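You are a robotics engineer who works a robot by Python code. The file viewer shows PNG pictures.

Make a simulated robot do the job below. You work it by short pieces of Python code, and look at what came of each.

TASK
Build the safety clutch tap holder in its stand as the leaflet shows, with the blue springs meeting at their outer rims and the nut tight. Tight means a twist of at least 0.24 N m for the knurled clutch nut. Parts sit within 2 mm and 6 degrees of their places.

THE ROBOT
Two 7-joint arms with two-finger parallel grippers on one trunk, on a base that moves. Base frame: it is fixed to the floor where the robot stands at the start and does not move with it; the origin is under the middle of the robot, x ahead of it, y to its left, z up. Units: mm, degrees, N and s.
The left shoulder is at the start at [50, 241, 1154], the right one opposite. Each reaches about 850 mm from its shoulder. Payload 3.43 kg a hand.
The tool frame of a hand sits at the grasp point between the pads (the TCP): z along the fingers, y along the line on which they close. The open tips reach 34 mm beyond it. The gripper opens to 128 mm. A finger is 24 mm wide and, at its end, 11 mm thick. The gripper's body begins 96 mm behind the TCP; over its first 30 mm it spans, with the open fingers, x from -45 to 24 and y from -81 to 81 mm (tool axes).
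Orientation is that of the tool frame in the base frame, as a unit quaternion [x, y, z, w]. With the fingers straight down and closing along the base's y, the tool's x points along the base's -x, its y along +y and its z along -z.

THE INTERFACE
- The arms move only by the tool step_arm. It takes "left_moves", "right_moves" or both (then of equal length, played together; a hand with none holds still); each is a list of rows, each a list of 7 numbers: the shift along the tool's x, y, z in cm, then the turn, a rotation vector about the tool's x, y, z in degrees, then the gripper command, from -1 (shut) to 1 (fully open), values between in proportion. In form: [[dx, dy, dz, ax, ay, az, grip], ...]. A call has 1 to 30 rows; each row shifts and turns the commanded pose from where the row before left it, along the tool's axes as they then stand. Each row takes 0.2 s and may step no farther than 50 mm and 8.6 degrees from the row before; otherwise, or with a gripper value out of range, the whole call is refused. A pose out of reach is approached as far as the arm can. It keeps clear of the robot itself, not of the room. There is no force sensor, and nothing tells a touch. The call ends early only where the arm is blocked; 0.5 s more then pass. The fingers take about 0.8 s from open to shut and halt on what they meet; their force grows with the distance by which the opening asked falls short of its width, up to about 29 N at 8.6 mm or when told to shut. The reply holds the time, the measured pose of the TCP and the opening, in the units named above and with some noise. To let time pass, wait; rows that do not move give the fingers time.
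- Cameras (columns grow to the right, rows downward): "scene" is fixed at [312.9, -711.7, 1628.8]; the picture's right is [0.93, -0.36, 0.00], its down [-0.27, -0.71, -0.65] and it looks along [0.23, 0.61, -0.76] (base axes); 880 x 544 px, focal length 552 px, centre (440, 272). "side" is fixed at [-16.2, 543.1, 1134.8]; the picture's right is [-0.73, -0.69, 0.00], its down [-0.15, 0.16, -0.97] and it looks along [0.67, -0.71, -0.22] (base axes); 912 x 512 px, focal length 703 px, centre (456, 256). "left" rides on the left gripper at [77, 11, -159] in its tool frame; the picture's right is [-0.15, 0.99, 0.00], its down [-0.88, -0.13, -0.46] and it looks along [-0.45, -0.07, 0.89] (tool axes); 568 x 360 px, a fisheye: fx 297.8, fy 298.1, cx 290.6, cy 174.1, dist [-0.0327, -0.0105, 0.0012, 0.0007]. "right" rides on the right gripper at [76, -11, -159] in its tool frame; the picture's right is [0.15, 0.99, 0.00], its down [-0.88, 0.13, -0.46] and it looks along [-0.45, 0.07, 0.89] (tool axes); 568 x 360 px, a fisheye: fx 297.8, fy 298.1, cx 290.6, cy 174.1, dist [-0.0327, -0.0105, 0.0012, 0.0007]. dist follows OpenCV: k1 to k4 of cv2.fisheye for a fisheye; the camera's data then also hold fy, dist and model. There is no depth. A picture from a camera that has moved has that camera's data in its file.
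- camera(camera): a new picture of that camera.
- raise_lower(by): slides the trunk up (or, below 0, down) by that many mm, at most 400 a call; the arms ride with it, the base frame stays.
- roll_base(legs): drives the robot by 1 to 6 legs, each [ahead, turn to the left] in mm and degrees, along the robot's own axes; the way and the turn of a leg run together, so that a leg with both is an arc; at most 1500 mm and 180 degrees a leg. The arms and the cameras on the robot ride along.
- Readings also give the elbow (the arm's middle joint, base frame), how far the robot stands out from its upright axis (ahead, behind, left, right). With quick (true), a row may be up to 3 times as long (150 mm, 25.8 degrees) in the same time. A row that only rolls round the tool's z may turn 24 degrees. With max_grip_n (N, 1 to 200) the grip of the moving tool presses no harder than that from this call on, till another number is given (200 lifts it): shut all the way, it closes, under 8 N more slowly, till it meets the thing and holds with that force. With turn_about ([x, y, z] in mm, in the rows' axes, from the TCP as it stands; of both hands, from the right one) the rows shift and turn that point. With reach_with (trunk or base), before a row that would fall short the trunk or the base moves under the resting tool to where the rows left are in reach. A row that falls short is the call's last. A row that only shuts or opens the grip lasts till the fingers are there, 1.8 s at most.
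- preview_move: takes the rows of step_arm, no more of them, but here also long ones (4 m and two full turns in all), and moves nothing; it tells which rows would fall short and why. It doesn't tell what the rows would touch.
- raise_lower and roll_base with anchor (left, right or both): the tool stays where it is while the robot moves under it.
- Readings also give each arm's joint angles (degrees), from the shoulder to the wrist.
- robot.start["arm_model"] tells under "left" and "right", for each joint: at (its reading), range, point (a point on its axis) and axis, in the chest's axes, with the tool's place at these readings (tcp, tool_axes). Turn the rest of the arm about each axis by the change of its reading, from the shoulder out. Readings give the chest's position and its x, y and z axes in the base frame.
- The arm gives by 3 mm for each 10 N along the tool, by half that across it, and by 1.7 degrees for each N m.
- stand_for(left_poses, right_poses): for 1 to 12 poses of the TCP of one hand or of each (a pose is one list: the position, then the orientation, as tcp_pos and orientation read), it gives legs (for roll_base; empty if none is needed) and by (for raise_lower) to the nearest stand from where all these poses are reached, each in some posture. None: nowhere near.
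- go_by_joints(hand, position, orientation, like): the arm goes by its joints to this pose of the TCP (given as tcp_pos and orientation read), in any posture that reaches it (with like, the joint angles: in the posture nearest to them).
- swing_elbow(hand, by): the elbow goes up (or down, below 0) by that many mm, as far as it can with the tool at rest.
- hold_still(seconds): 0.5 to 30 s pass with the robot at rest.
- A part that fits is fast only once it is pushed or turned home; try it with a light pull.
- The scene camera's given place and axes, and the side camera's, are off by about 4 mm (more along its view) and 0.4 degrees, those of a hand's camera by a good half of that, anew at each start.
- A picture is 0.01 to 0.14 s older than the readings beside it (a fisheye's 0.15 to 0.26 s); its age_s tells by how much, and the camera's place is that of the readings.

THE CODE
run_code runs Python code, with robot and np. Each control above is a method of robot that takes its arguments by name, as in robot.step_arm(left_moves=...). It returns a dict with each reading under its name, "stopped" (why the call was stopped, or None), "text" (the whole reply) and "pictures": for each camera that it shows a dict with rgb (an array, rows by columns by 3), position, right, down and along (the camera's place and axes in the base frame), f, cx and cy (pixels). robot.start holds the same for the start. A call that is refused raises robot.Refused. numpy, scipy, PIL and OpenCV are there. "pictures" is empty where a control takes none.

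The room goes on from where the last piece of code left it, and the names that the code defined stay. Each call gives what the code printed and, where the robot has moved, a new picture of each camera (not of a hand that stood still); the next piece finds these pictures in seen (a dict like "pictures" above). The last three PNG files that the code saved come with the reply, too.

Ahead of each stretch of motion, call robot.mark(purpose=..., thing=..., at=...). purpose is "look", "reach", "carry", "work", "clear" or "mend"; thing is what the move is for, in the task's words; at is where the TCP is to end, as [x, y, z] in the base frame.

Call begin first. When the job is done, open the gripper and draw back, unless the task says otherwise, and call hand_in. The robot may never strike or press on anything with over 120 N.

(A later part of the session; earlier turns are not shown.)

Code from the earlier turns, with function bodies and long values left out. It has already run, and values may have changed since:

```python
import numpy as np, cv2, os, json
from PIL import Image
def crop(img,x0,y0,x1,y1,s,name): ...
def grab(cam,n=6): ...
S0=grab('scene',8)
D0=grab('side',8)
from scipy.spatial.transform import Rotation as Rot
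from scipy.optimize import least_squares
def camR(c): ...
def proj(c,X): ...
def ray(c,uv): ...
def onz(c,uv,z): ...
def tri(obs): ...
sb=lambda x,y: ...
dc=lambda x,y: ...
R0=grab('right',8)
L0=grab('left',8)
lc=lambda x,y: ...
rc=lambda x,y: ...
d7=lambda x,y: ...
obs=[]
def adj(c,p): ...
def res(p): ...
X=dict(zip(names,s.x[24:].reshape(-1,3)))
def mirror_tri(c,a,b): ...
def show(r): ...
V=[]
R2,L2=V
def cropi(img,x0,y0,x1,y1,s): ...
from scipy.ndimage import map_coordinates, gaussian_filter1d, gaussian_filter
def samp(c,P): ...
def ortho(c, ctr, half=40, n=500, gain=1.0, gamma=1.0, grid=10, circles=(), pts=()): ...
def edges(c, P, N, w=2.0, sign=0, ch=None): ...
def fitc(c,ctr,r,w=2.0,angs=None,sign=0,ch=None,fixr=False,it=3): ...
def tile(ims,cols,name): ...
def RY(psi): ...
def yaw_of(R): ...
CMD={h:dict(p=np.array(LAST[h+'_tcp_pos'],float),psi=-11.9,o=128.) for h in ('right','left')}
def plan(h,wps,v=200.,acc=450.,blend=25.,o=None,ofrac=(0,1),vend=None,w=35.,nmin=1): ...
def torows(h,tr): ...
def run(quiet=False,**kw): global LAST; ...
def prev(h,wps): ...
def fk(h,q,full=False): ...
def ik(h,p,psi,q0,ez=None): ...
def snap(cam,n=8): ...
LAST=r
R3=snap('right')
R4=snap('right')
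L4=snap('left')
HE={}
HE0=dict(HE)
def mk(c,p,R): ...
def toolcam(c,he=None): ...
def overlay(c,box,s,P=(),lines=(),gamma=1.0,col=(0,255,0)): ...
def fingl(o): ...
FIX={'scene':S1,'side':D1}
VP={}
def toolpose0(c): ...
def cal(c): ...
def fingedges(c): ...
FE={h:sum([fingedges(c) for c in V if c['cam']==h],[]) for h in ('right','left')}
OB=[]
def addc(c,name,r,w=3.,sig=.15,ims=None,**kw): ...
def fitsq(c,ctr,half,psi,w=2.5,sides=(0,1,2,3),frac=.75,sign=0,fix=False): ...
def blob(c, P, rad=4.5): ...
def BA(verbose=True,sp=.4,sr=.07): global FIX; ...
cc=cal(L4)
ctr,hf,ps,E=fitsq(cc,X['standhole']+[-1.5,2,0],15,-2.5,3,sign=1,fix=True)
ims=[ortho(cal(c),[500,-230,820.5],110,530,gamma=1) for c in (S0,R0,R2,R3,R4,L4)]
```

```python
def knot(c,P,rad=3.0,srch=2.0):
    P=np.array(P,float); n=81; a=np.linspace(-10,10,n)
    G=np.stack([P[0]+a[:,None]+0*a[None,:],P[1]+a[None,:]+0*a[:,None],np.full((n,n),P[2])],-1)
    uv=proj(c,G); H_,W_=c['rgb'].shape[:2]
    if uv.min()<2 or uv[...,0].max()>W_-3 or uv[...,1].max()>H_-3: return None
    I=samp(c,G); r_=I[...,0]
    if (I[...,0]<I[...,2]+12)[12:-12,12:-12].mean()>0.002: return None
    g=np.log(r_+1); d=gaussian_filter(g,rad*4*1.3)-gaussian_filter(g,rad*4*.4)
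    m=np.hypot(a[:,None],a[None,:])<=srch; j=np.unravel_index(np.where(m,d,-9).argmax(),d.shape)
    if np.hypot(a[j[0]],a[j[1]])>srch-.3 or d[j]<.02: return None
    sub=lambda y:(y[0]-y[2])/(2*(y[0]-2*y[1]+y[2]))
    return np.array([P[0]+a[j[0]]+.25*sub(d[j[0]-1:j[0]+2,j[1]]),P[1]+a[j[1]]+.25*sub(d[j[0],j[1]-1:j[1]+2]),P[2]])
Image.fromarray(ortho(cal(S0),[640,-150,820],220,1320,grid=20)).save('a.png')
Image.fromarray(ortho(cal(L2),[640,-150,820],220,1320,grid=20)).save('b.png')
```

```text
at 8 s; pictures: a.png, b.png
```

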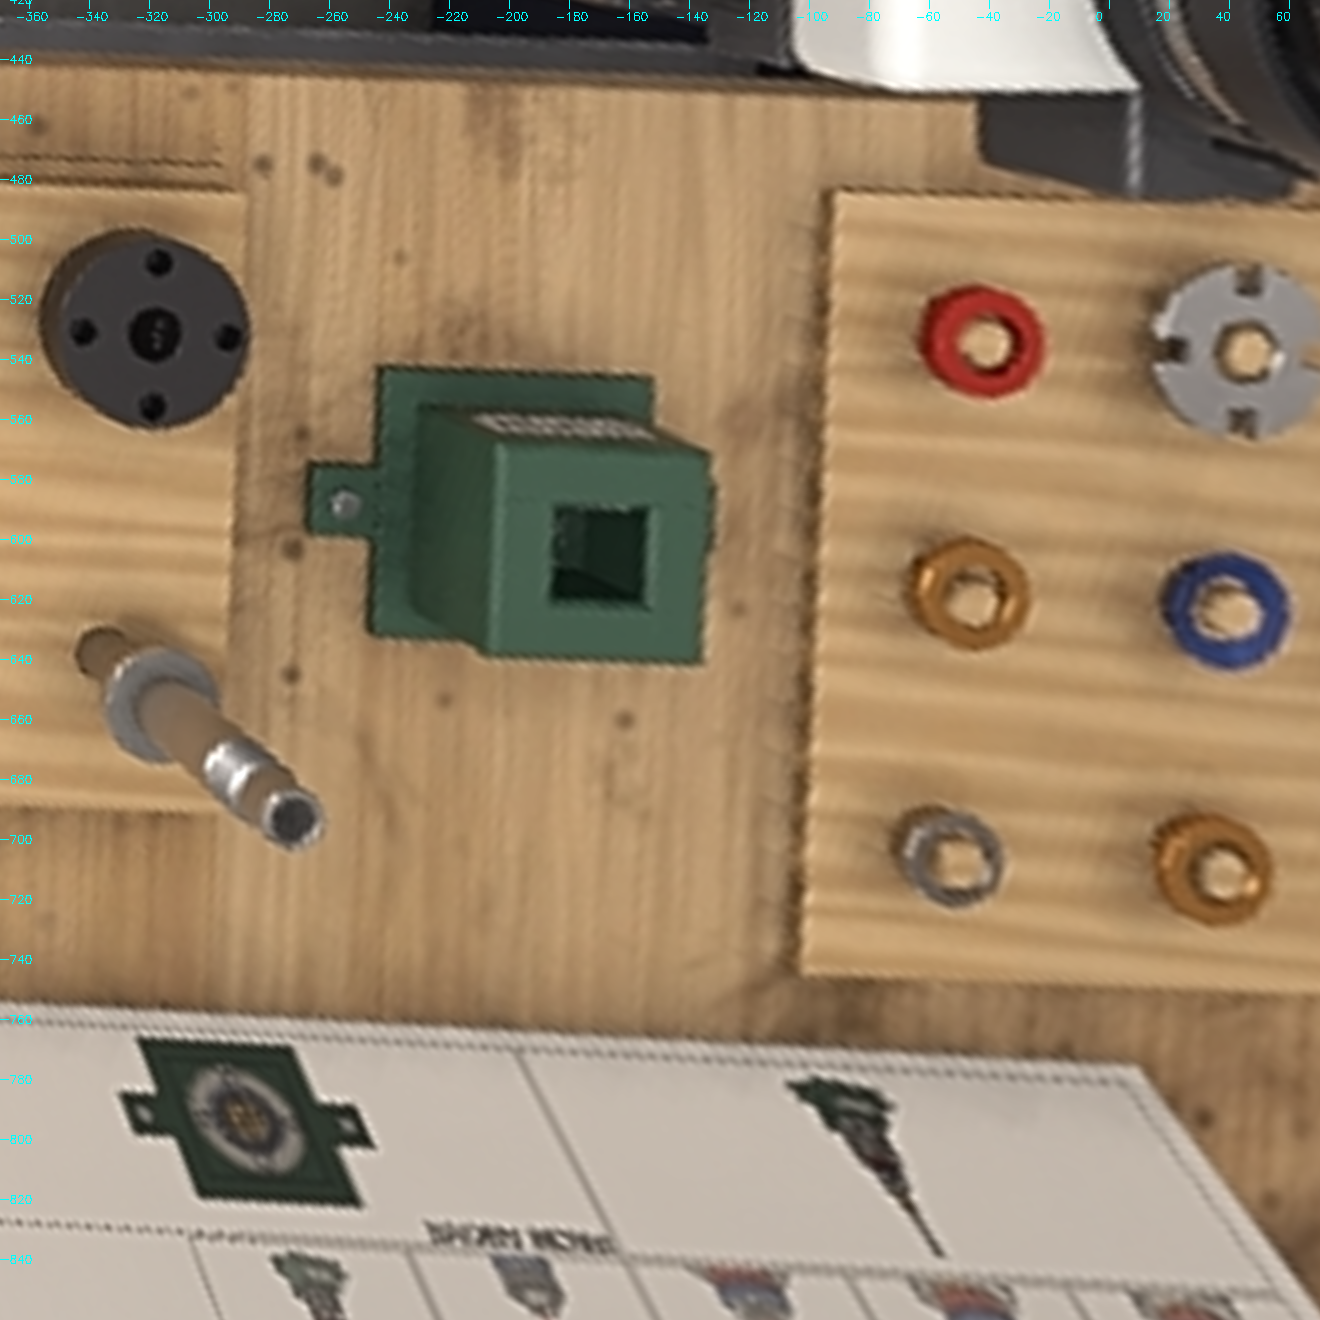

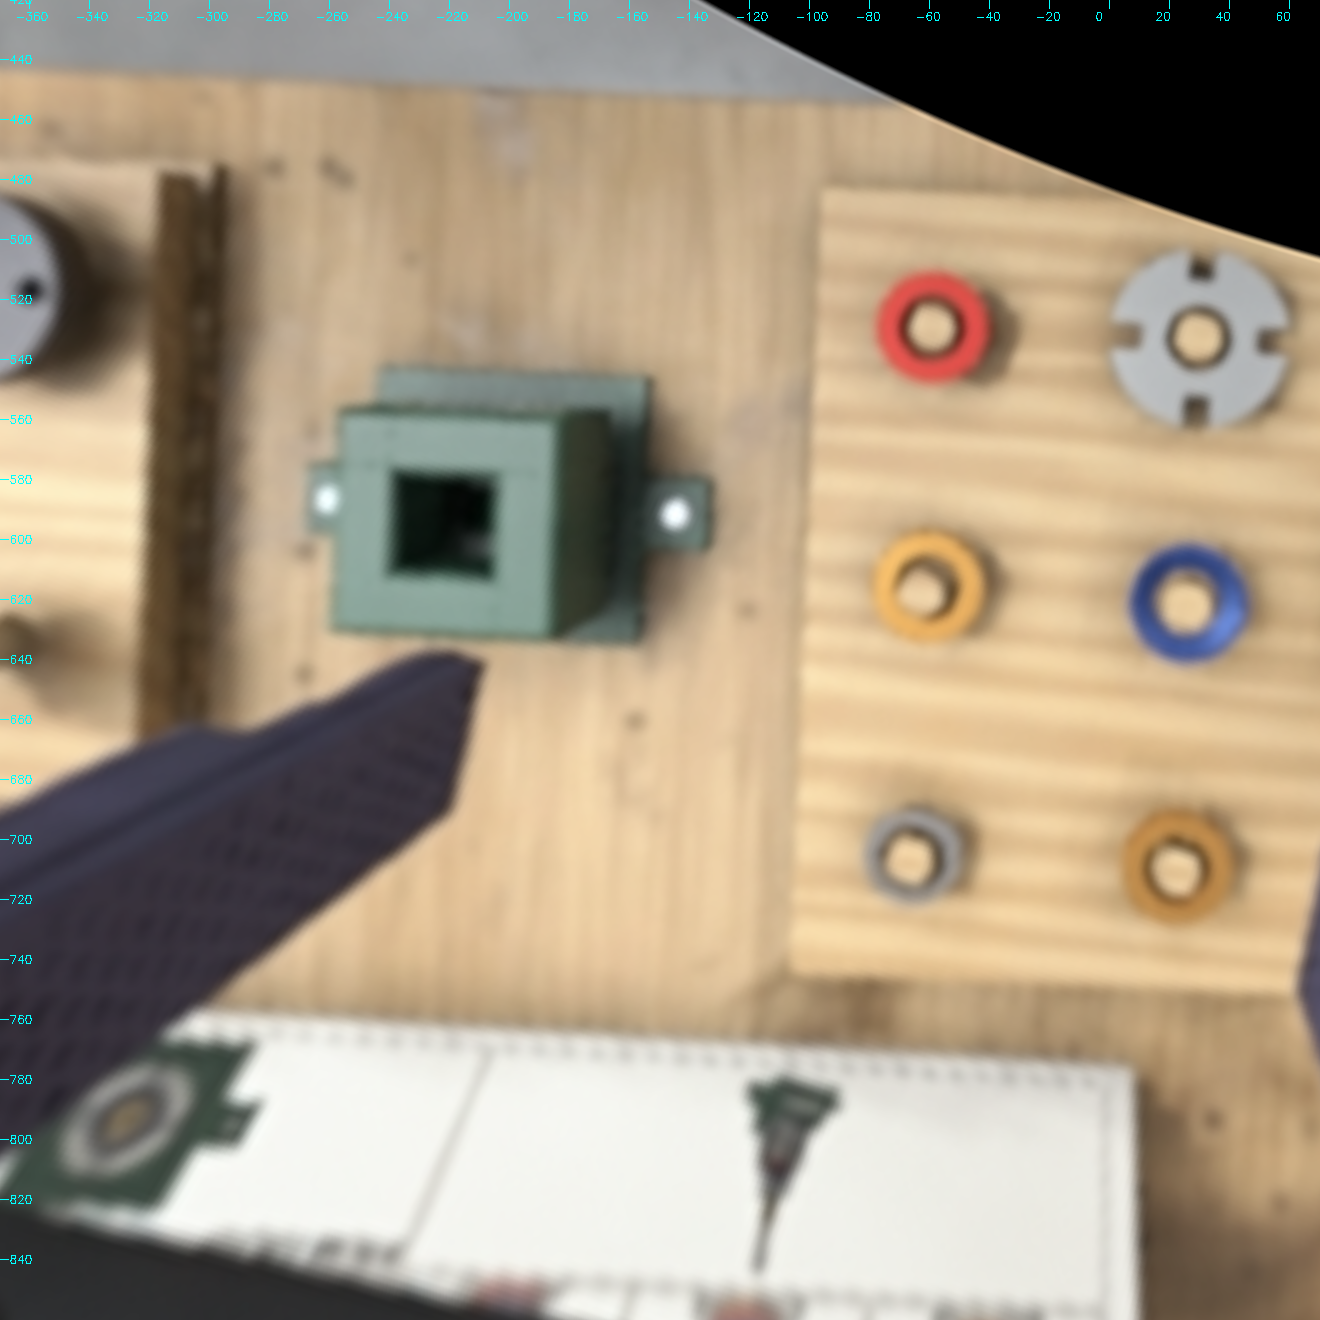

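```python
KN={}
for i,(x,y) in enumerate([(475,-282),(506,-236.5),(603,-272),(645,-272.5),(653,-221.5),(660,-161.5),(623,-123.5),(565,-269),(462,-356),(451,-306),(792,32)]):
    uv=proj(cal(S0),[x,y,820]); P=onz(cal(S0),uv,817.); KN['k%d'%i]=P; X['k%d'%i]=P.copy()
def addknots(c,srch=2.5,sig=.2):
    n=[]
    for k in KN:
        p=knot(cal(c),X[k],srch=srch)
        if p is not None:
            OB[:]=[o for o in OB if not(o[0] is c and o[1]==k)]; OB.append((c,k,proj(cal(c),p),sig)); n.append((k,(p-X[k])[:2].round(1).tolist()))
    return n
for c in [S0]+V: print(c['cam'],addknots(c))
cnt={k:sum(o[1]==k for o in OB) for k in KN}; OB[:]=[o for o in OB if cnt.get(o[1],9)>1]
s=BA()
for k in sorted(X): print(k,X[k],end='; ')
```

```text
scene [('k0', [-0.2, -0.2]), ('k1', [-0.1, -0.2]), ('k2', [0.7, 0.1]), ('k3', [0.1, -0.1]), ('k4', [0.5, -0.1]), ('k5', [0.2, 0.1]), ('k6', [0.3, -0.4]), ('k7', [-0.3, -0.3]), ('k8', [0.1, -1.4]), ('k9', [0.4, -0.4]), ('k10', [1.2, -0.7])]
right [('k0', [0.4, -0.3]), ('k1', [0.0, -0.5]), ('k6', [-1.0, -0.6]), ('k7', [0.1, -0.4]), ('k8', [1.0, -1.7]), ('k9', [1.1, -0.6])]
left [('k0', [-0.4, 0.2]), ('k1', [-0.5, -0.4]), ('k5', [0.2, 0.1]), ('k6', [0.4, -0.6]), ('k7', [-0.9, -0.5]), ('k8', [0.2, -0.6])]
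right [('k0', [0.5, -0.7]), ('k1', [0.3, -0.6]), ('k3', [0.3, 0.3]), ('k6', [0.7, -0.5]), ('k8', [1.0, -1.8]), ('k9', [0.9, -0.8])]
left [('k0', [-0.1, 0.4]), ('k1', [-0.5, 0.0]), ('k3', [-0.9, 0.7]), ('k5', [0.1, 0.3]), ('k6', [0.1, -0.1]), ('k7', [-1.9, -0.7]), ('k8', [0.2, -0.8]), ('k10', [1.4, 0.3])]
right [('k0', [0.3, -0.7]), ('k1', [0.1, -0.5]), ('k3', [1.0, 0.4]), ('k7', [0.2, -0.3]), ('k9', [1.0, -1.0])]
right [('k0', [0.4, -0.4]), ('k1', [0.2, -0.3]), ('k3', [0.9, 0.3]), ('k8', [0.8, -1.7]), ('k9', [0.9, -0.7])]
left [('k0', [0.1, 0.6]), ('k1', [-0.3, 0.2]), ('k8', [0.5, -0.6])]
[[ 5.84  2.94 -0.59 -0.33 -0.27  0.4 ]
 [ 1.07 -0.14 -6.09 -0.06  0.09 -0.05]
 [-0.27 -0.59  1.94 -0.03  0.13  0.13]
 [-1.64 -2.16 -3.14 -0.05  0.05 -0.23]] [ 0.65 -0.31]
{'right': array([  76.33,  -13.12, -158.43]), 'left': array([  76.37,   11.04, -161.39])}
0 right [ 0.07 -0.36  0.08 -0.03 -0.04 -0.05] n 16 rms 0.33 max 0.93 [-0.1  -0.4  -0.13] [-0.04 -0.03 -0.04]
1 left [ 0.23  0.05  0.06 -0.   -0.03  0.02] n 16 rms 0.23 max 0.70 [-0.23  0.63 -0.33] [ 0.1  -0.08 -0.02]
2 right [-0.23  0.11  0.22 -0.01  0.01  0.03] n 16 rms 0.15 max 0.27 [-0.24 -0.46  0.29] [-11.83   0.     0.01]
3 left [-0.29  0.88  0.31  0.06  0.02  0.06] n 14 rms 0.18 max 0.41 [-0.25  0.62  0.48] [-11.8    0.05   0.03]
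4 right [-0.04  0.72 -0.55  0.14  0.05 -0.34] n 14 rms 0.24 max 0.57 [ 0.15 -0.04 -0.44] [-2.62 -0.17  0.11]
5 right [-0.04 -0.45 -0.46 -0.05  0.01  0.08] n 14 rms 0.12 max 0.30 [ 0.26 -0.3  -1.53] [-2.19 -0.23 -0.04]
6 left [ 0.23 -0.88  0.28 -0.09 -0.01 -0.  ] n 7 rms 0.08 max 0.16 [ 1.88 -0.33 -0.2 ] [-2.44 -0.09 -0.04]
b1a [497.33 243.49 823.2 ]; b1c [484.   -95.22 823.06]; b1d [754.53 234.43 823.54]; b2a [ 480.32 -301.23  843.37]; b2b [ 471.67 -520.69  843.47]; blueFar [705.85 105.74 838.74]; blueNear [617.62  23.96 838.24]; body [ 518.23 -342.71  870.83]; brA [686.57 182.33 829.05]; brB [702.99  20.72 838.62]; brC [614.24 -60.94 839.18]; collet [ 625.5  -422.19  865.  ]; h1 [ 495.65 -341.73  871.1 ]; h2 [ 519.13 -320.14  871.02]; h3 [ 540.56 -343.7   871.47]; h4 [ 517.42 -365.24  870.84]; k0 [ 475.65 -280.85  817.13]; k1 [ 506.52 -235.32  817.37]; k10 [795.49  34.98 816.57]; k2 [ 604.04 -270.38  817.  ]; k3 [ 646.15 -270.8   817.37]; k4 [ 654.23 -219.69  817.  ]; k5 [ 661.48 -159.49  817.49]; k6 [ 624.4  -121.9   817.11]; k7 [ 565.05 -268.07  818.17]; k8 [ 463.01 -356.33  817.31]; k9 [ 452.07 -305.27  817.53]; nut [535.34 127.72 837.2 ]; peg [625.15 194.14 836.47]; pin1 [ 500.15 -417.61  870.14]; pin2 [ 559.95 -420.03  870.44]; pin3 [ 497.31 -487.47  870.84]; pin4 [ 557.16 -489.79  869.89]; plateA [539.31 197.59 839.67]; plateB [621.24 109.13 839.09]; plateC [532.54  27.51 839.13]; red [529.27 -57.5  840.49]; screw [ 586.96 -257.6   824.34]; screw2 [ 588.73 -142.86  825.56]; spindle [ 628.46 -346.52  960.25]; standhole [ 588.42 -201.08  866.37]; tap [ 622.54 -491.85  905.09]; washer [699.56 -64.47 839.2 ];
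at 8 s; pictures: none, as the robot has not moved
```

```python
def grip(h,o,n=1,**kw):
    c=CMD[h]; return run(**{h:[(c['p'].copy(),c['psi'],o)]*n},**kw)
run(right=plan('right',[[518.0,-342.4,892.2,-2.6]],v=80))
grip('right',0)
R5=snap('right')
ims=[]
for k,r_ in (('body',8.7),('h1',4.3),('h2',4.3),('h3',4.3),('h4',4.3)): print(k,fitc(cal(R5),X[k],r_,2,sign=1)[:3])
print(addknots(R5))
```

```text
right t 8.9 cmd [ 518.  -342.4  892.2] -2.6 err [0.2 1.  0.1] ypr [-2.86 -0.11  0.  ] open 77.9 J [96.4, 56.1, -102.5, 115.2, -89.9, 81.9, -130.5] chest [166.8, -17.4, 1153.7]
right t 10.1 cmd [ 518.  -342.4  892.2] -2.6 err [0.3 0.9 0.1] ypr [-2.86 -0.11  0.  ] open 60.1 J [96.4, 56.2, -102.5, 115.2, -89.9, 81.9, -130.5] chest [166.7, -17.4, 1153.7]
body (array([ 518.32, -341.2 ,  870.83]), np.float64(8.706381399520108), np.float64(0.2225122752235297))
h1 (array([ 495.76, -340.18,  871.1 ]), np.float64(4.32802238458664), np.float64(0.09514163198308523))
h2 (array([ 519.34, -318.5 ,  871.02]), np.float64(4.239985520060232), np.float64(0.13353388291293192))
h3 (array([ 540.8 , -342.11,  871.47]), np.float64(4.1863726335011755), np.float64(0.08355849203582362))
h4 (array([ 517.57, -363.86,  870.84]), np.float64(4.215717497291052), np.float64(0.14055936278200992))
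[('k0', [-0.1, 1.6]), ('k1', [0.2, 1.5]), ('k8', [-0.4, 1.3]), ('k9', [-0.1, 1.5])]
at 10 s; pictures: scene, right, side
```

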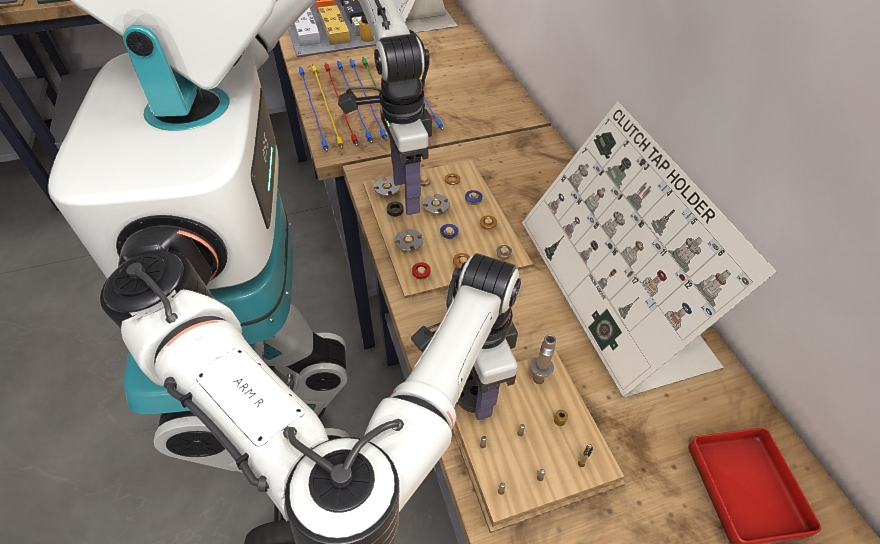

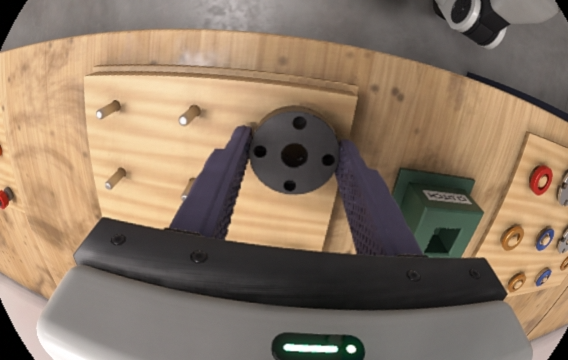

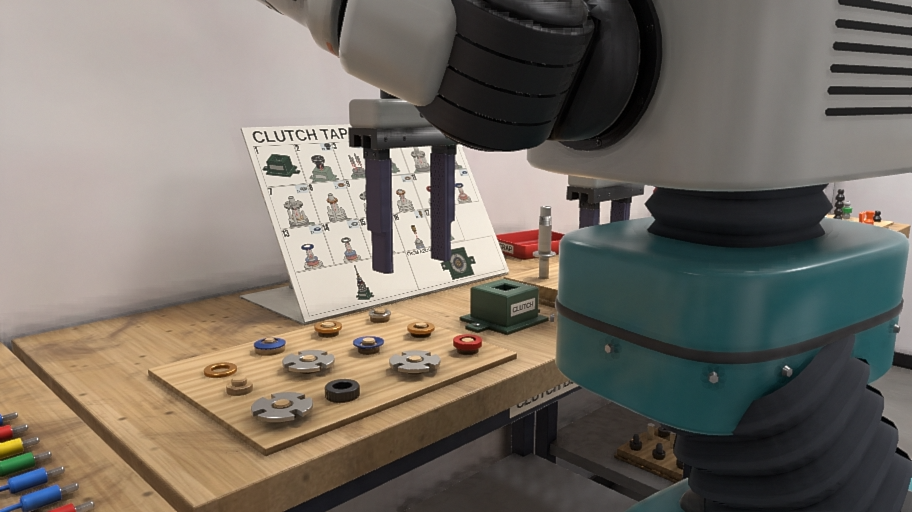

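```python
for k,r_ in (('body',8.7),('h1',4.3),('h2',4.3),('h3',4.3),('h4',4.3)): addc(R5,k,r_,2.5,sign=1,sig=.2)
for k in ('pin1','pin3','pin4'):
    cc=cal(R5); OB.append((R5,k,proj(cc,blob(cc,X[k]+[0,1.5,0])),.4))
cc=cal(R5); ctr,hf,ps,E=fitsq(cc,X['standhole']+[0,1.5,0],15,-2.5,2.5,sign=1); print(ctr,hf,ps); OB.append((R5,'standhole',proj(cc,ctr),.2))
robot.mark(purpose='carry',thing='clutch body',at=[588,-201,903])
run(right=plan('right',[[518.0,-342.6,955],[588.2,-201,955,-2.6],[588.2,-201,944,-2.6]],blend=[28,10],v=180))
R6=snap('right'); L6=snap('left'); D6=snap('side')
print(addknots(R6))
tile([cropi(R6['rgb'],200,90,400,240,4),cropi(L6['rgb'],40,120,200,240,5)],2,'a.png'); crop(D6['rgb'],450,215,570,335,8,'b.png')
```

```text
[ 588.71 -199.33  866.37] 14.420381371130718 -2.447397879266949
right t 12.4 cmd [ 588.2 -201.   944. ] -2.6 err [-0.1 -0.5  1.1] ypr [-2.86 -0.11  0.  ] open 60.1 J [101.0, 27.7, -98.5, 98.8, -81.0, 85.2, -119.1] chest [168.4, -17.9, 1152.4]
[('k1', [-0.7, 1.6]), ('k7', [-0.8, 1.9])]
at 12 s; pictures: scene, right, side, a.png, b.png
```

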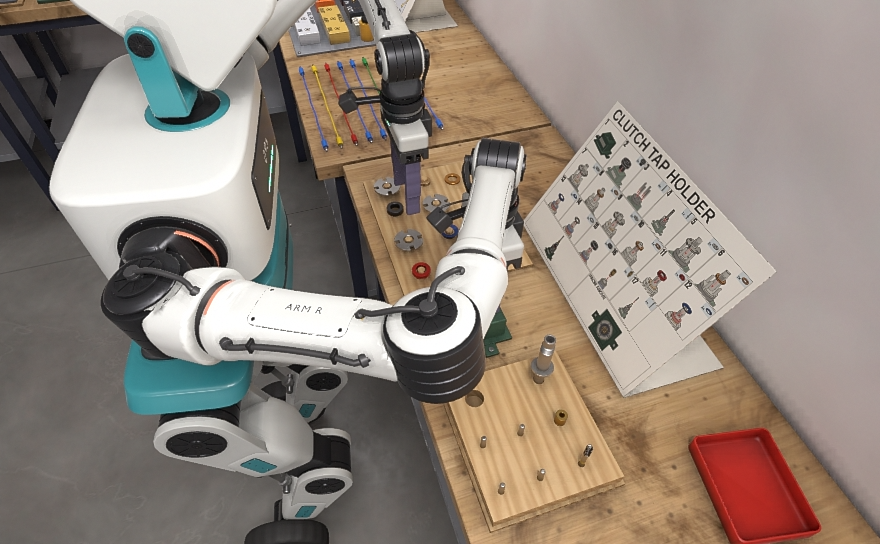

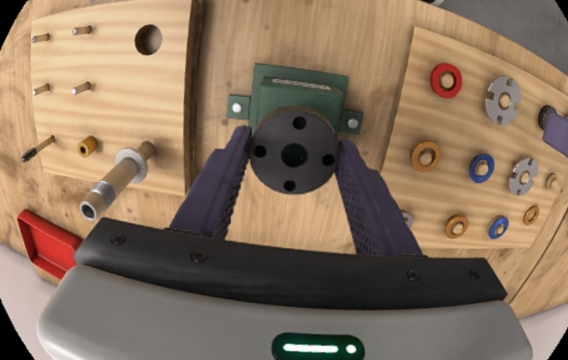

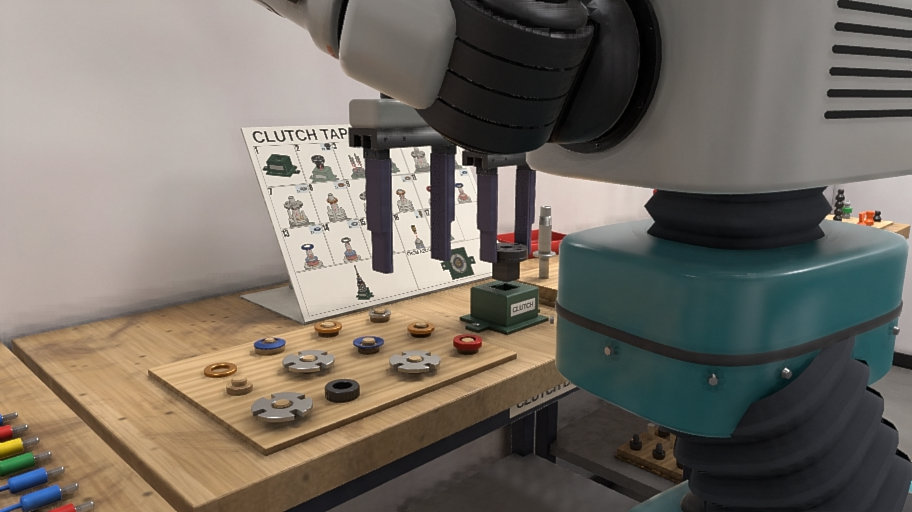

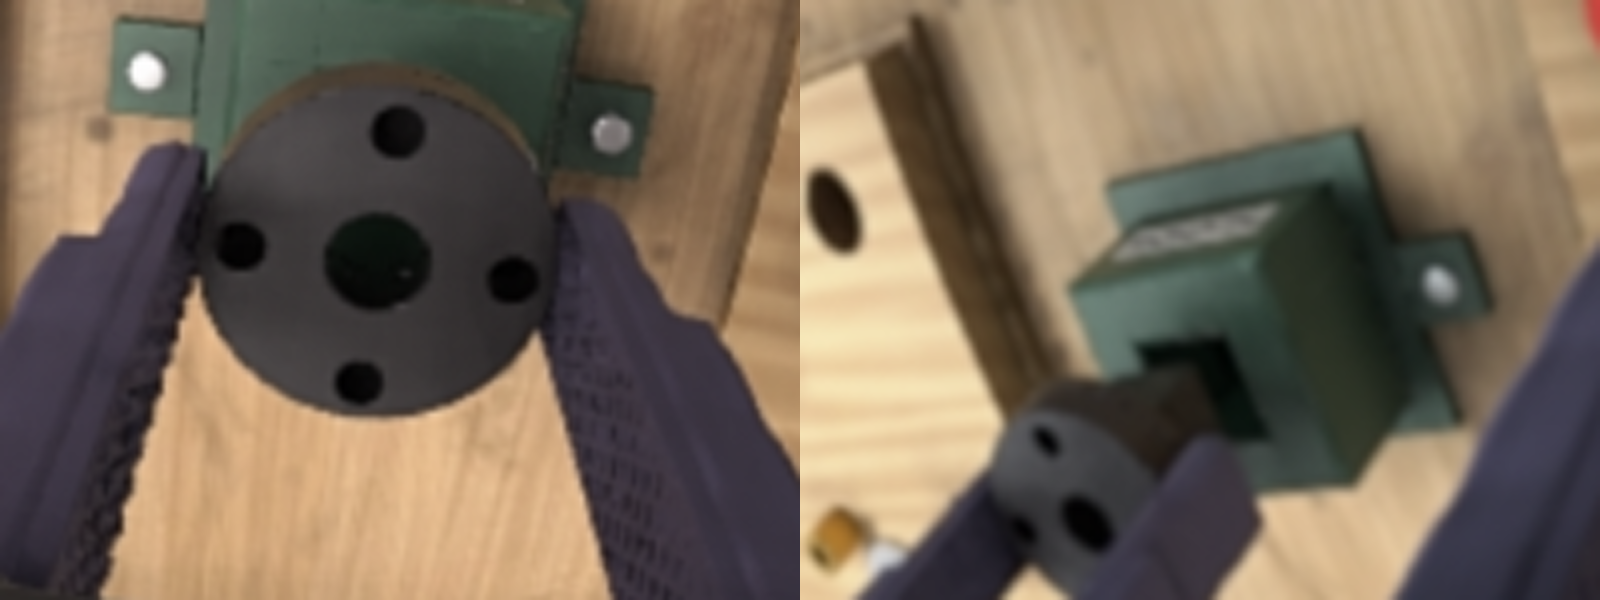

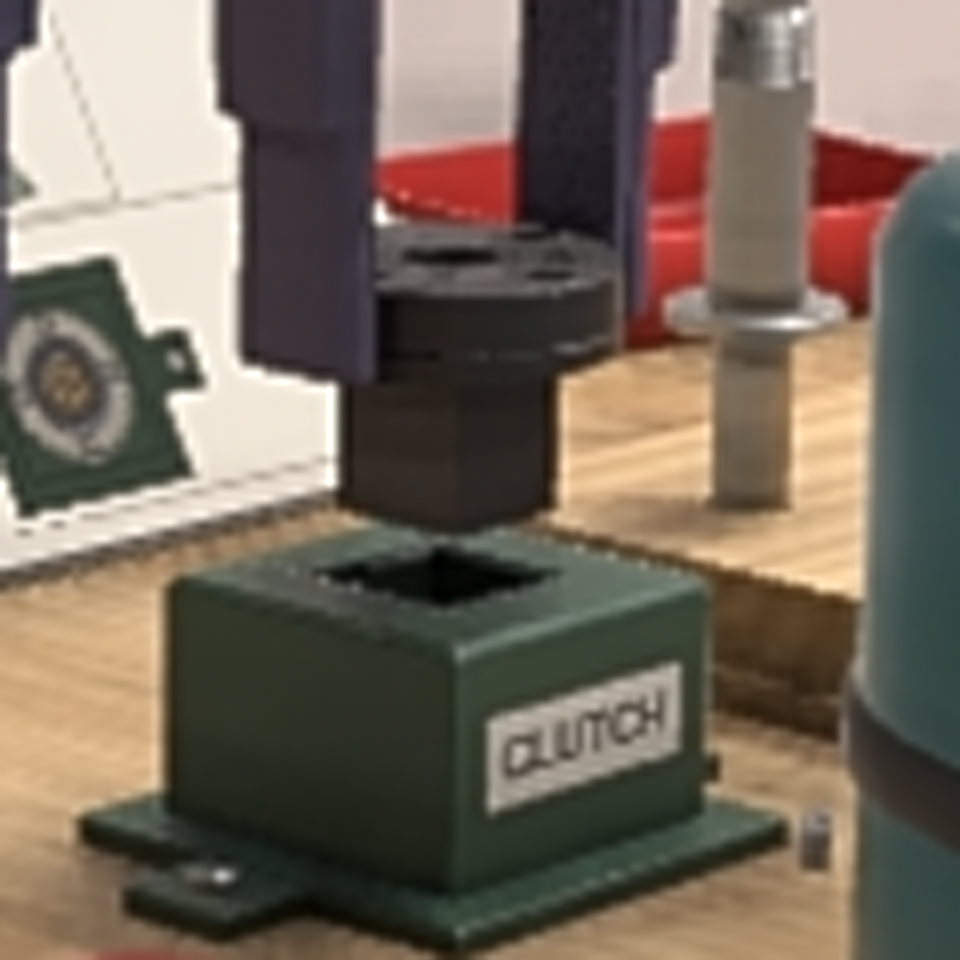

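```python
def toolpose0(c):
    Rt=Rot.from_quat(c['quat']).as_matrix(); t0,Rm0=HE0[c['cam']]
    Rc=camR(c)@Rm0.T; Ra=Rot.from_matrix([Rt,Rc]).mean(weights=[.4,.6]).as_matrix()
    p=(c['tcp']+c['position']-Ra@t0)/2
    if 'cp' in c and c['cam']=='right' and not c.get('load'):
        p=.45*p+.55*c['cp']; Ra=Rot.from_matrix([Ra,RY(c['cpsi'])]).mean(weights=[.6,.4]).as_matrix()
    return p,Ra
ims=[]
OB[:]=[o for o in OB if not(o[0]['cam']=='right' and o[1] in('screw','screw2'))]
for c,ks in ((R6,'screw screw2'),(R3,'screw'),(R0,'screw screw2'),(L2,'screw screw2'),(L4,'screw2')):
    for k in ks.split(): addc(c,k,4.0,3.0,ims=ims,sign=-1,ch=(.5,0,.5),sig=.25)
for k in ('red','plateC','brC'): addc(R6,k,7.0,3.,ims=ims,sign=-1,ch=(0,1,0),sig=.3)
X['bhole']=np.array([518.2,-342.7,843.4]); addc(R6,'bhole',14,4,ims=ims,sign=1); addc(L6,'bhole',14,4,ims=ims,sign=1,sig=.3)
addknots(L6); addc(L6,'screw2',4.0,3.0,ims=ims,sign=-1,ch=(.5,0,.5),sig=.25)
for k in ('red','plateC','plateA'): addc(L6,k,7.0,3.,ims=ims,sign=-1,ch=(0,1,0),sig=.25)
tile(ims,9,'a.png')
s=BA(False,sr=.1); print(addknots(R6)); s=BA(sr=.1)
for k in ('standhole','screw','screw2','body','bhole'): print(k,X[k])
def intool(c,P): p,R=VP[c['id']]; return (np.array(P)-p)@R
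def inworld(c,P): p,R=VP[c['id']]; return R@np.array(P)+p
bt=intool(R5,X['body']); print('body in tool',bt)
zb=inworld(R6,bt)[2]; hs=[]
for k,r_ in (('body',8.7),('h1',4.3),('h2',4.3),('h3',4.3),('h4',4.3)):
    P=inworld(R6,intool(R5,X[k])); P[2]=zb; f=fitc(cal(R6),P,r_,2,sign=1); hs.append(f[0]); print(k,P,f[:3])
hs=np.array(hs); print(hs.mean(0),np.degrees(np.arctan2(*(hs[3]-hs[1])[[1,0]])),np.degrees(np.arctan2(*(hs[2]-hs[4])[[1,0]]))-90)
tile([ortho(cal(R6),[588.4,-201,866.4],50,700,gamma=.6),ortho(cal(R6),[588.4,-201,822.4],75,700,gamma=.6)],2,'b.png')
```

```text
[('k1', [0.0, -0.0]), ('k7', [-0.1, 0.2])]
[[ 6.31  3.29 -1.17 -0.29 -0.23  0.42]
 [ 1.61 -0.53 -6.35 -0.08  0.05 -0.07]
 [-0.3  -0.86  1.97 -0.08  0.13  0.08]
 [-1.87 -2.03 -3.4  -0.02  0.14 -0.21]] [ 0.67 -0.3 ]
{'right': array([  76.31,  -13.39, -158.41]), 'left': array([  76.14,   11.17, -161.65])}
0 right [ 0.03 -0.12  0.1  -0.06 -0.05 -0.05] n 16 rms 0.33 max 0.87 [-0.14 -0.15 -0.1 ] [-0.04 -0.03 -0.06]
1 left [ 0.25  0.18  0.18  0.01 -0.06  0.04] n 16 rms 0.24 max 0.71 [-0.21  0.76 -0.2 ] [ 0.11 -0.11 -0.01]
2 right [-0.26  0.4   0.26  0.02  0.06  0.03] n 16 rms 0.16 max 0.26 [-0.27 -0.17  0.33] [-11.83   0.05   0.03]
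3 left [-0.27  0.96  0.39  0.1   0.05  0.09] n 16 rms 0.19 max 0.43 [-0.23  0.69  0.56] [-11.77   0.09   0.06]
4 right [ 0.06  0.62 -0.43  0.19  0.09 -0.3 ] n 15 rms 0.19 max 0.50 [ 0.15  0.27 -0.38] [-2.66 -0.04  0.17]
5 right [-0.14  0.15 -0.61 -0.07  0.02  0.13] n 14 rms 0.10 max 0.12 [-0.    0.22 -1.09] [-2.23 -0.13 -0.06]
6 left [ 0.12 -0.6   0.47 -0.11 -0.03 -0.01] n 8 rms 0.13 max 0.20 [ 1.77 -0.04 -0.01] [-2.45 -0.11 -0.07]
7 right [ 0.05 -0.38 -0.42  0.07 -0.04 -0.01] n 13 rms 0.21 max 0.52 [ 0.25  0.08 -0.66] [-2.75 -0.09  0.08]
8 right [ 0.4  -1.15  0.26 -0.08 -0.01 -0.04] n 8 rms 0.18 max 0.30 [ 0.5  -1.18  0.51] [-2.77 -0.1  -0.1 ]
9 left [-0.32 -0.22 -0.25 -0.06  0.03  0.03] n 9 rms 0.16 max 0.30 [ 1.37  0.09 -0.62] [-2.49  0.14  0.09]
standhole [ 587.81 -200.58  867.09]
screw [ 585.6  -257.21  827.04]
screw2 [ 590.2  -143.05  826.45]
body [ 517.77 -342.23  871.52]
bhole [ 517.68 -342.01  846.26]
body in tool [ 0.51  0.04 20.02]
body [ 588.22 -202.16  924.49] (array([ 588.15, -202.24,  924.49]), np.float64(8.58896962864956), np.float64(0.1516712713118304))
h1 [ 565.71 -201.18  924.49] (array([ 565.86, -201.14,  924.49]), np.float64(4.273080307527885), np.float64(0.07633194587214753))
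h2 [ 589.13 -179.61  924.49] (array([ 589.27, -179.51,  924.49]), np.float64(4.214233144683839), np.float64(0.14331380347605954))
h3 [ 610.5  -203.13  924.49] (array([ 610.96, -202.95,  924.49]), np.float64(4.168991344121633), np.float64(0.077805434062094))
h4 [ 587.41 -224.66  924.49] (array([ 587.59, -224.58,  924.49]), np.float64(4.178436693461379), np.float64(0.14021292120450554))
[ 588.37 -202.09  924.49] -2.288224468898774 -2.1392431620652417
at 12 s; pictures: a.png, b.png
```

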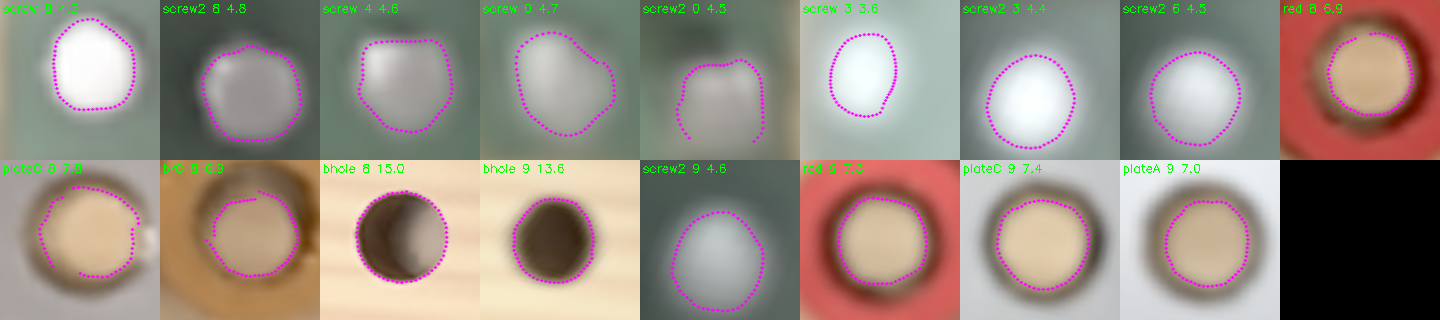

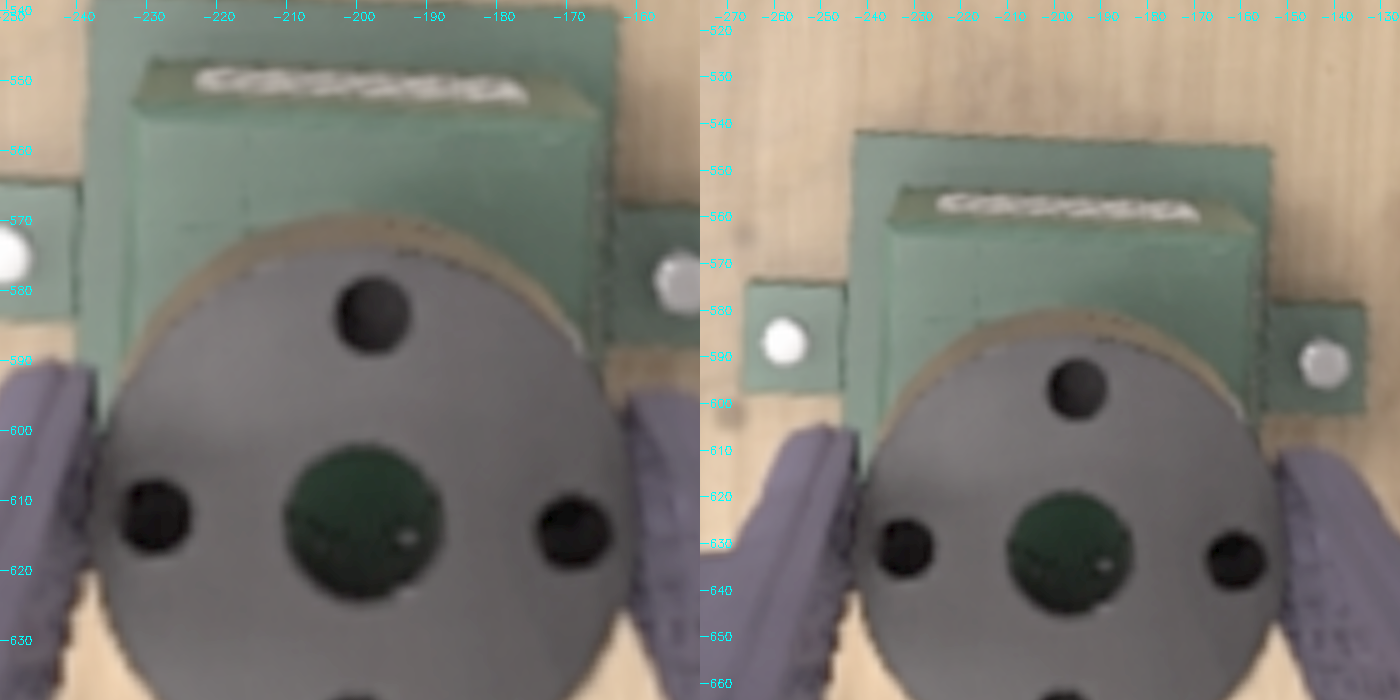

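```python
def localize(c,sp=.7,sr=.1,verbose=True):
    ob=[o for o in OB if o[0] is c]; P0,R0_=toolpose0(c); t,Rm=HE[c['cam']]
    XX=np.array([X[o[1]] for o in ob]); uv=np.array([o[2] for o in ob]); sg=np.array([o[3] for o in ob])
    def up(p): return P0+p[:3],Rot.from_rotvec(np.radians(p[3:])).as_matrix()@R0_
    def f(p):
        P,R=up(p); return np.r_[((proj(mk(c,P+R@t,R@Rm),XX)-uv)/sg[:,None]).ravel(),p/np.array([sp]*3+[sr]*3)]
    s=least_squares(f,np.zeros(6),loss='soft_l1',f_scale=2); VP[c['id']]=up(s.x)
    e=np.linalg.norm(proj(cal(c),XX)-uv,axis=1)
    if verbose: print('loc',c['cam'],c['id'],'true',VP[c['id']][0],'true-cmd',VP[c['id']][0]-c['cp'],'ypr',yaw_of(VP[c['id']][1]),'n',len(e),{o[1]:round(float(x),2) for o,x in zip(ob,e)})
FEAT={'screw':(4.5,dict(sign=-1,ch=(.5,0,.5),sig=.25)),'screw2':(4.6,dict(sign=-1,ch=(.5,0,.5),sig=.25)),'bhole':(14.8,dict(sign=1,sig=.2))}
for k in ('red','plateA','plateB','plateC','brB','brC'): FEAT[k]=(7.1,dict(sign=-1,ch=(0,1,0),sig=.3))
def autoloc(c,ks,verbose=True,ims=None):
    for it in range(2):
        for k in ks.split():
            r_,kw=FEAT[k]; addc(c,k,r_,2.5 if it==0 else 1.5,ims=ims if it else None,**kw)
        addknots(c,srch=2.5 if it==0 else 1.5); localize(c,verbose=verbose and it==1)
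run(right=plan('right',[[587.8,-199.6,935.5]],v=40))
R7=snap('right'); autoloc(R7,'screw screw2 bhole red brC'); print(inworld(R7,bt))
D7=snap('side'); crop(D7['rgb'],450,215,570,335,8,'b.png')
```

```text
right t 13.1 cmd [ 587.8 -199.6  935.5] -2.6 err [0.3 0.  0.1] ypr [-2.86 -0.11  0.  ] open 60.1 J [100.1, 27.3, -99.0, 98.9, -81.9, 84.3, -118.7] chest [168.4, -17.9, 1152.4]
loc right 10 true [ 588.28 -200.22  935.84] true-cmd [ 0.48 -0.62  0.34] ypr [-2.77 -0.04 -0.02] n 7 {'screw': 0.27, 'screw2': 0.31, 'bhole': 0.04, 'red': 0.2, 'brC': 0.06, 'k1': 0.14, 'k7': 0.16}
[ 587.78 -200.17  915.82]
at 13 s; pictures: scene, right, side, b.png
```

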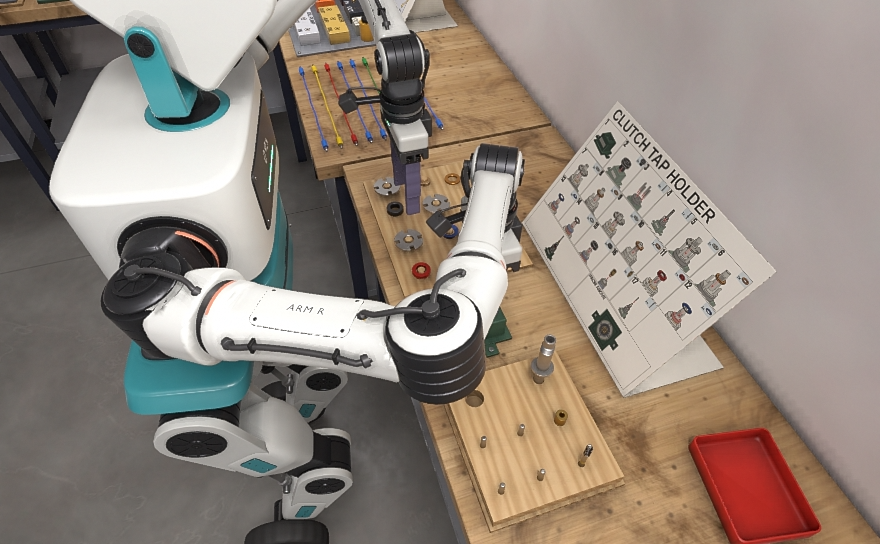

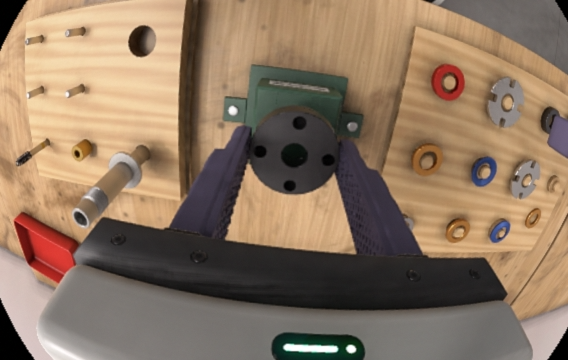

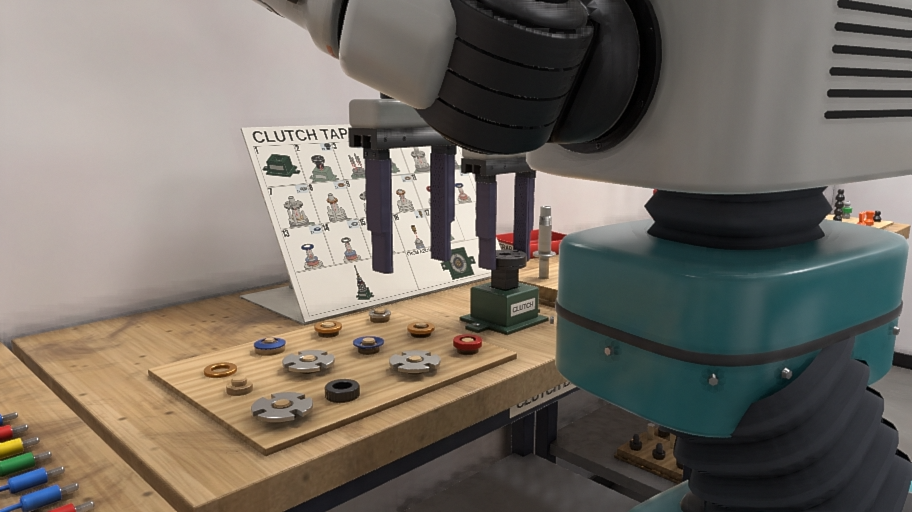

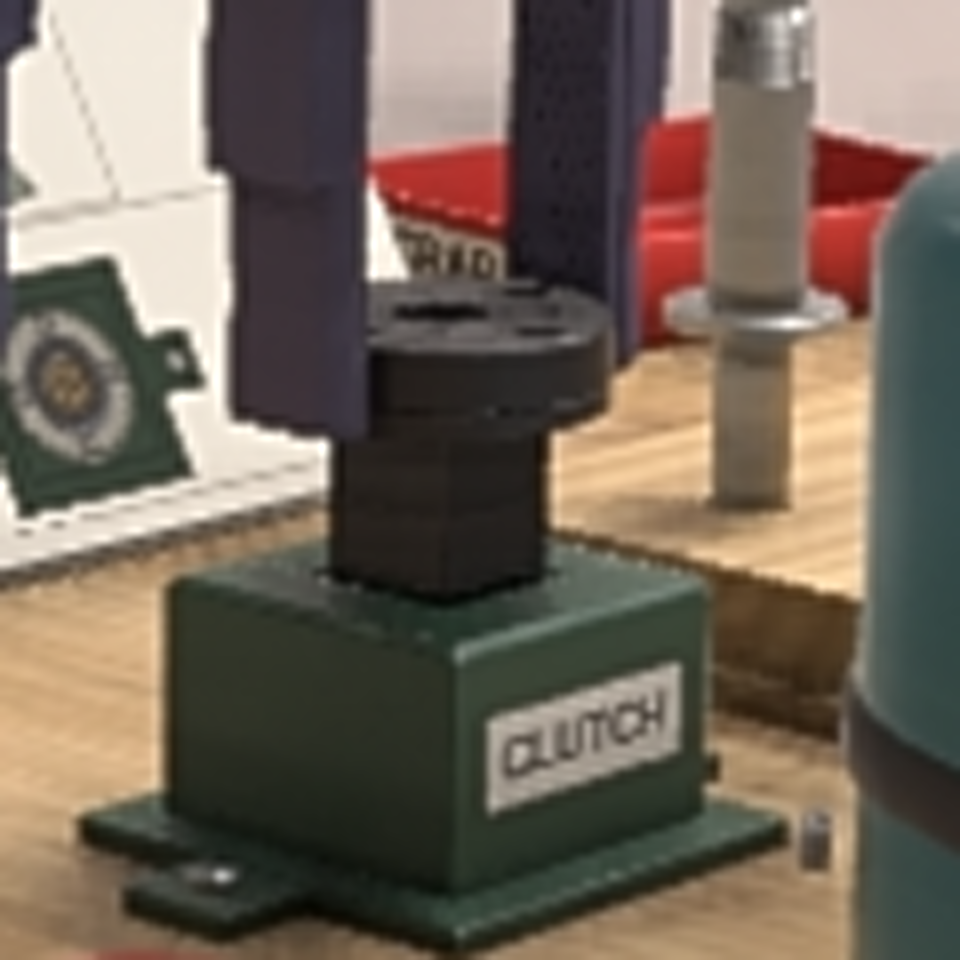

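```python
def err(h): return np.array(LAST[h+'_tcp_pos'])-CMD[h]['p']
run(right=plan('right',[[587.8,-199.7,926]],v=35))
if err('right')[2]<2.5:
    robot.mark(purpose='work',thing='clutch body',at=[588,-200,903])
    run(right=plan('right',[[587.8,-199.8,900]],v=50,vend=(15,5)))
R8=snap('right'); R8['load']=True; autoloc(R8,'screw screw2 bhole red brC'); print(inworld(R8,bt))
D8=snap('side'); crop(D8['rgb'],450,215,570,335,8,'b.png')
```

```text
right t 14.2 cmd [ 587.8 -199.7  926. ] -2.6 err [0.5 1.2 2.8] ypr [-2.75 -0.34  0.01] open 60.1 J [99.3, 27.3, -99.5, 99.3, -82.9, 83.5, -118.3] chest [168.5, -18.0, 1152.4]
loc right 11 true [ 588.12 -199.49  926.84] true-cmd [0.32 0.21 0.84] ypr [-2.74 -0.29 -0.1 ] n 7 {'screw': 0.18, 'screw2': 0.06, 'bhole': 0.06, 'red': 0.14, 'brC': 0.36, 'k1': 0.2, 'k7': 0.14}
[ 587.7  -199.47  906.82]
at 14 s; pictures: scene, right, side, b.png
```

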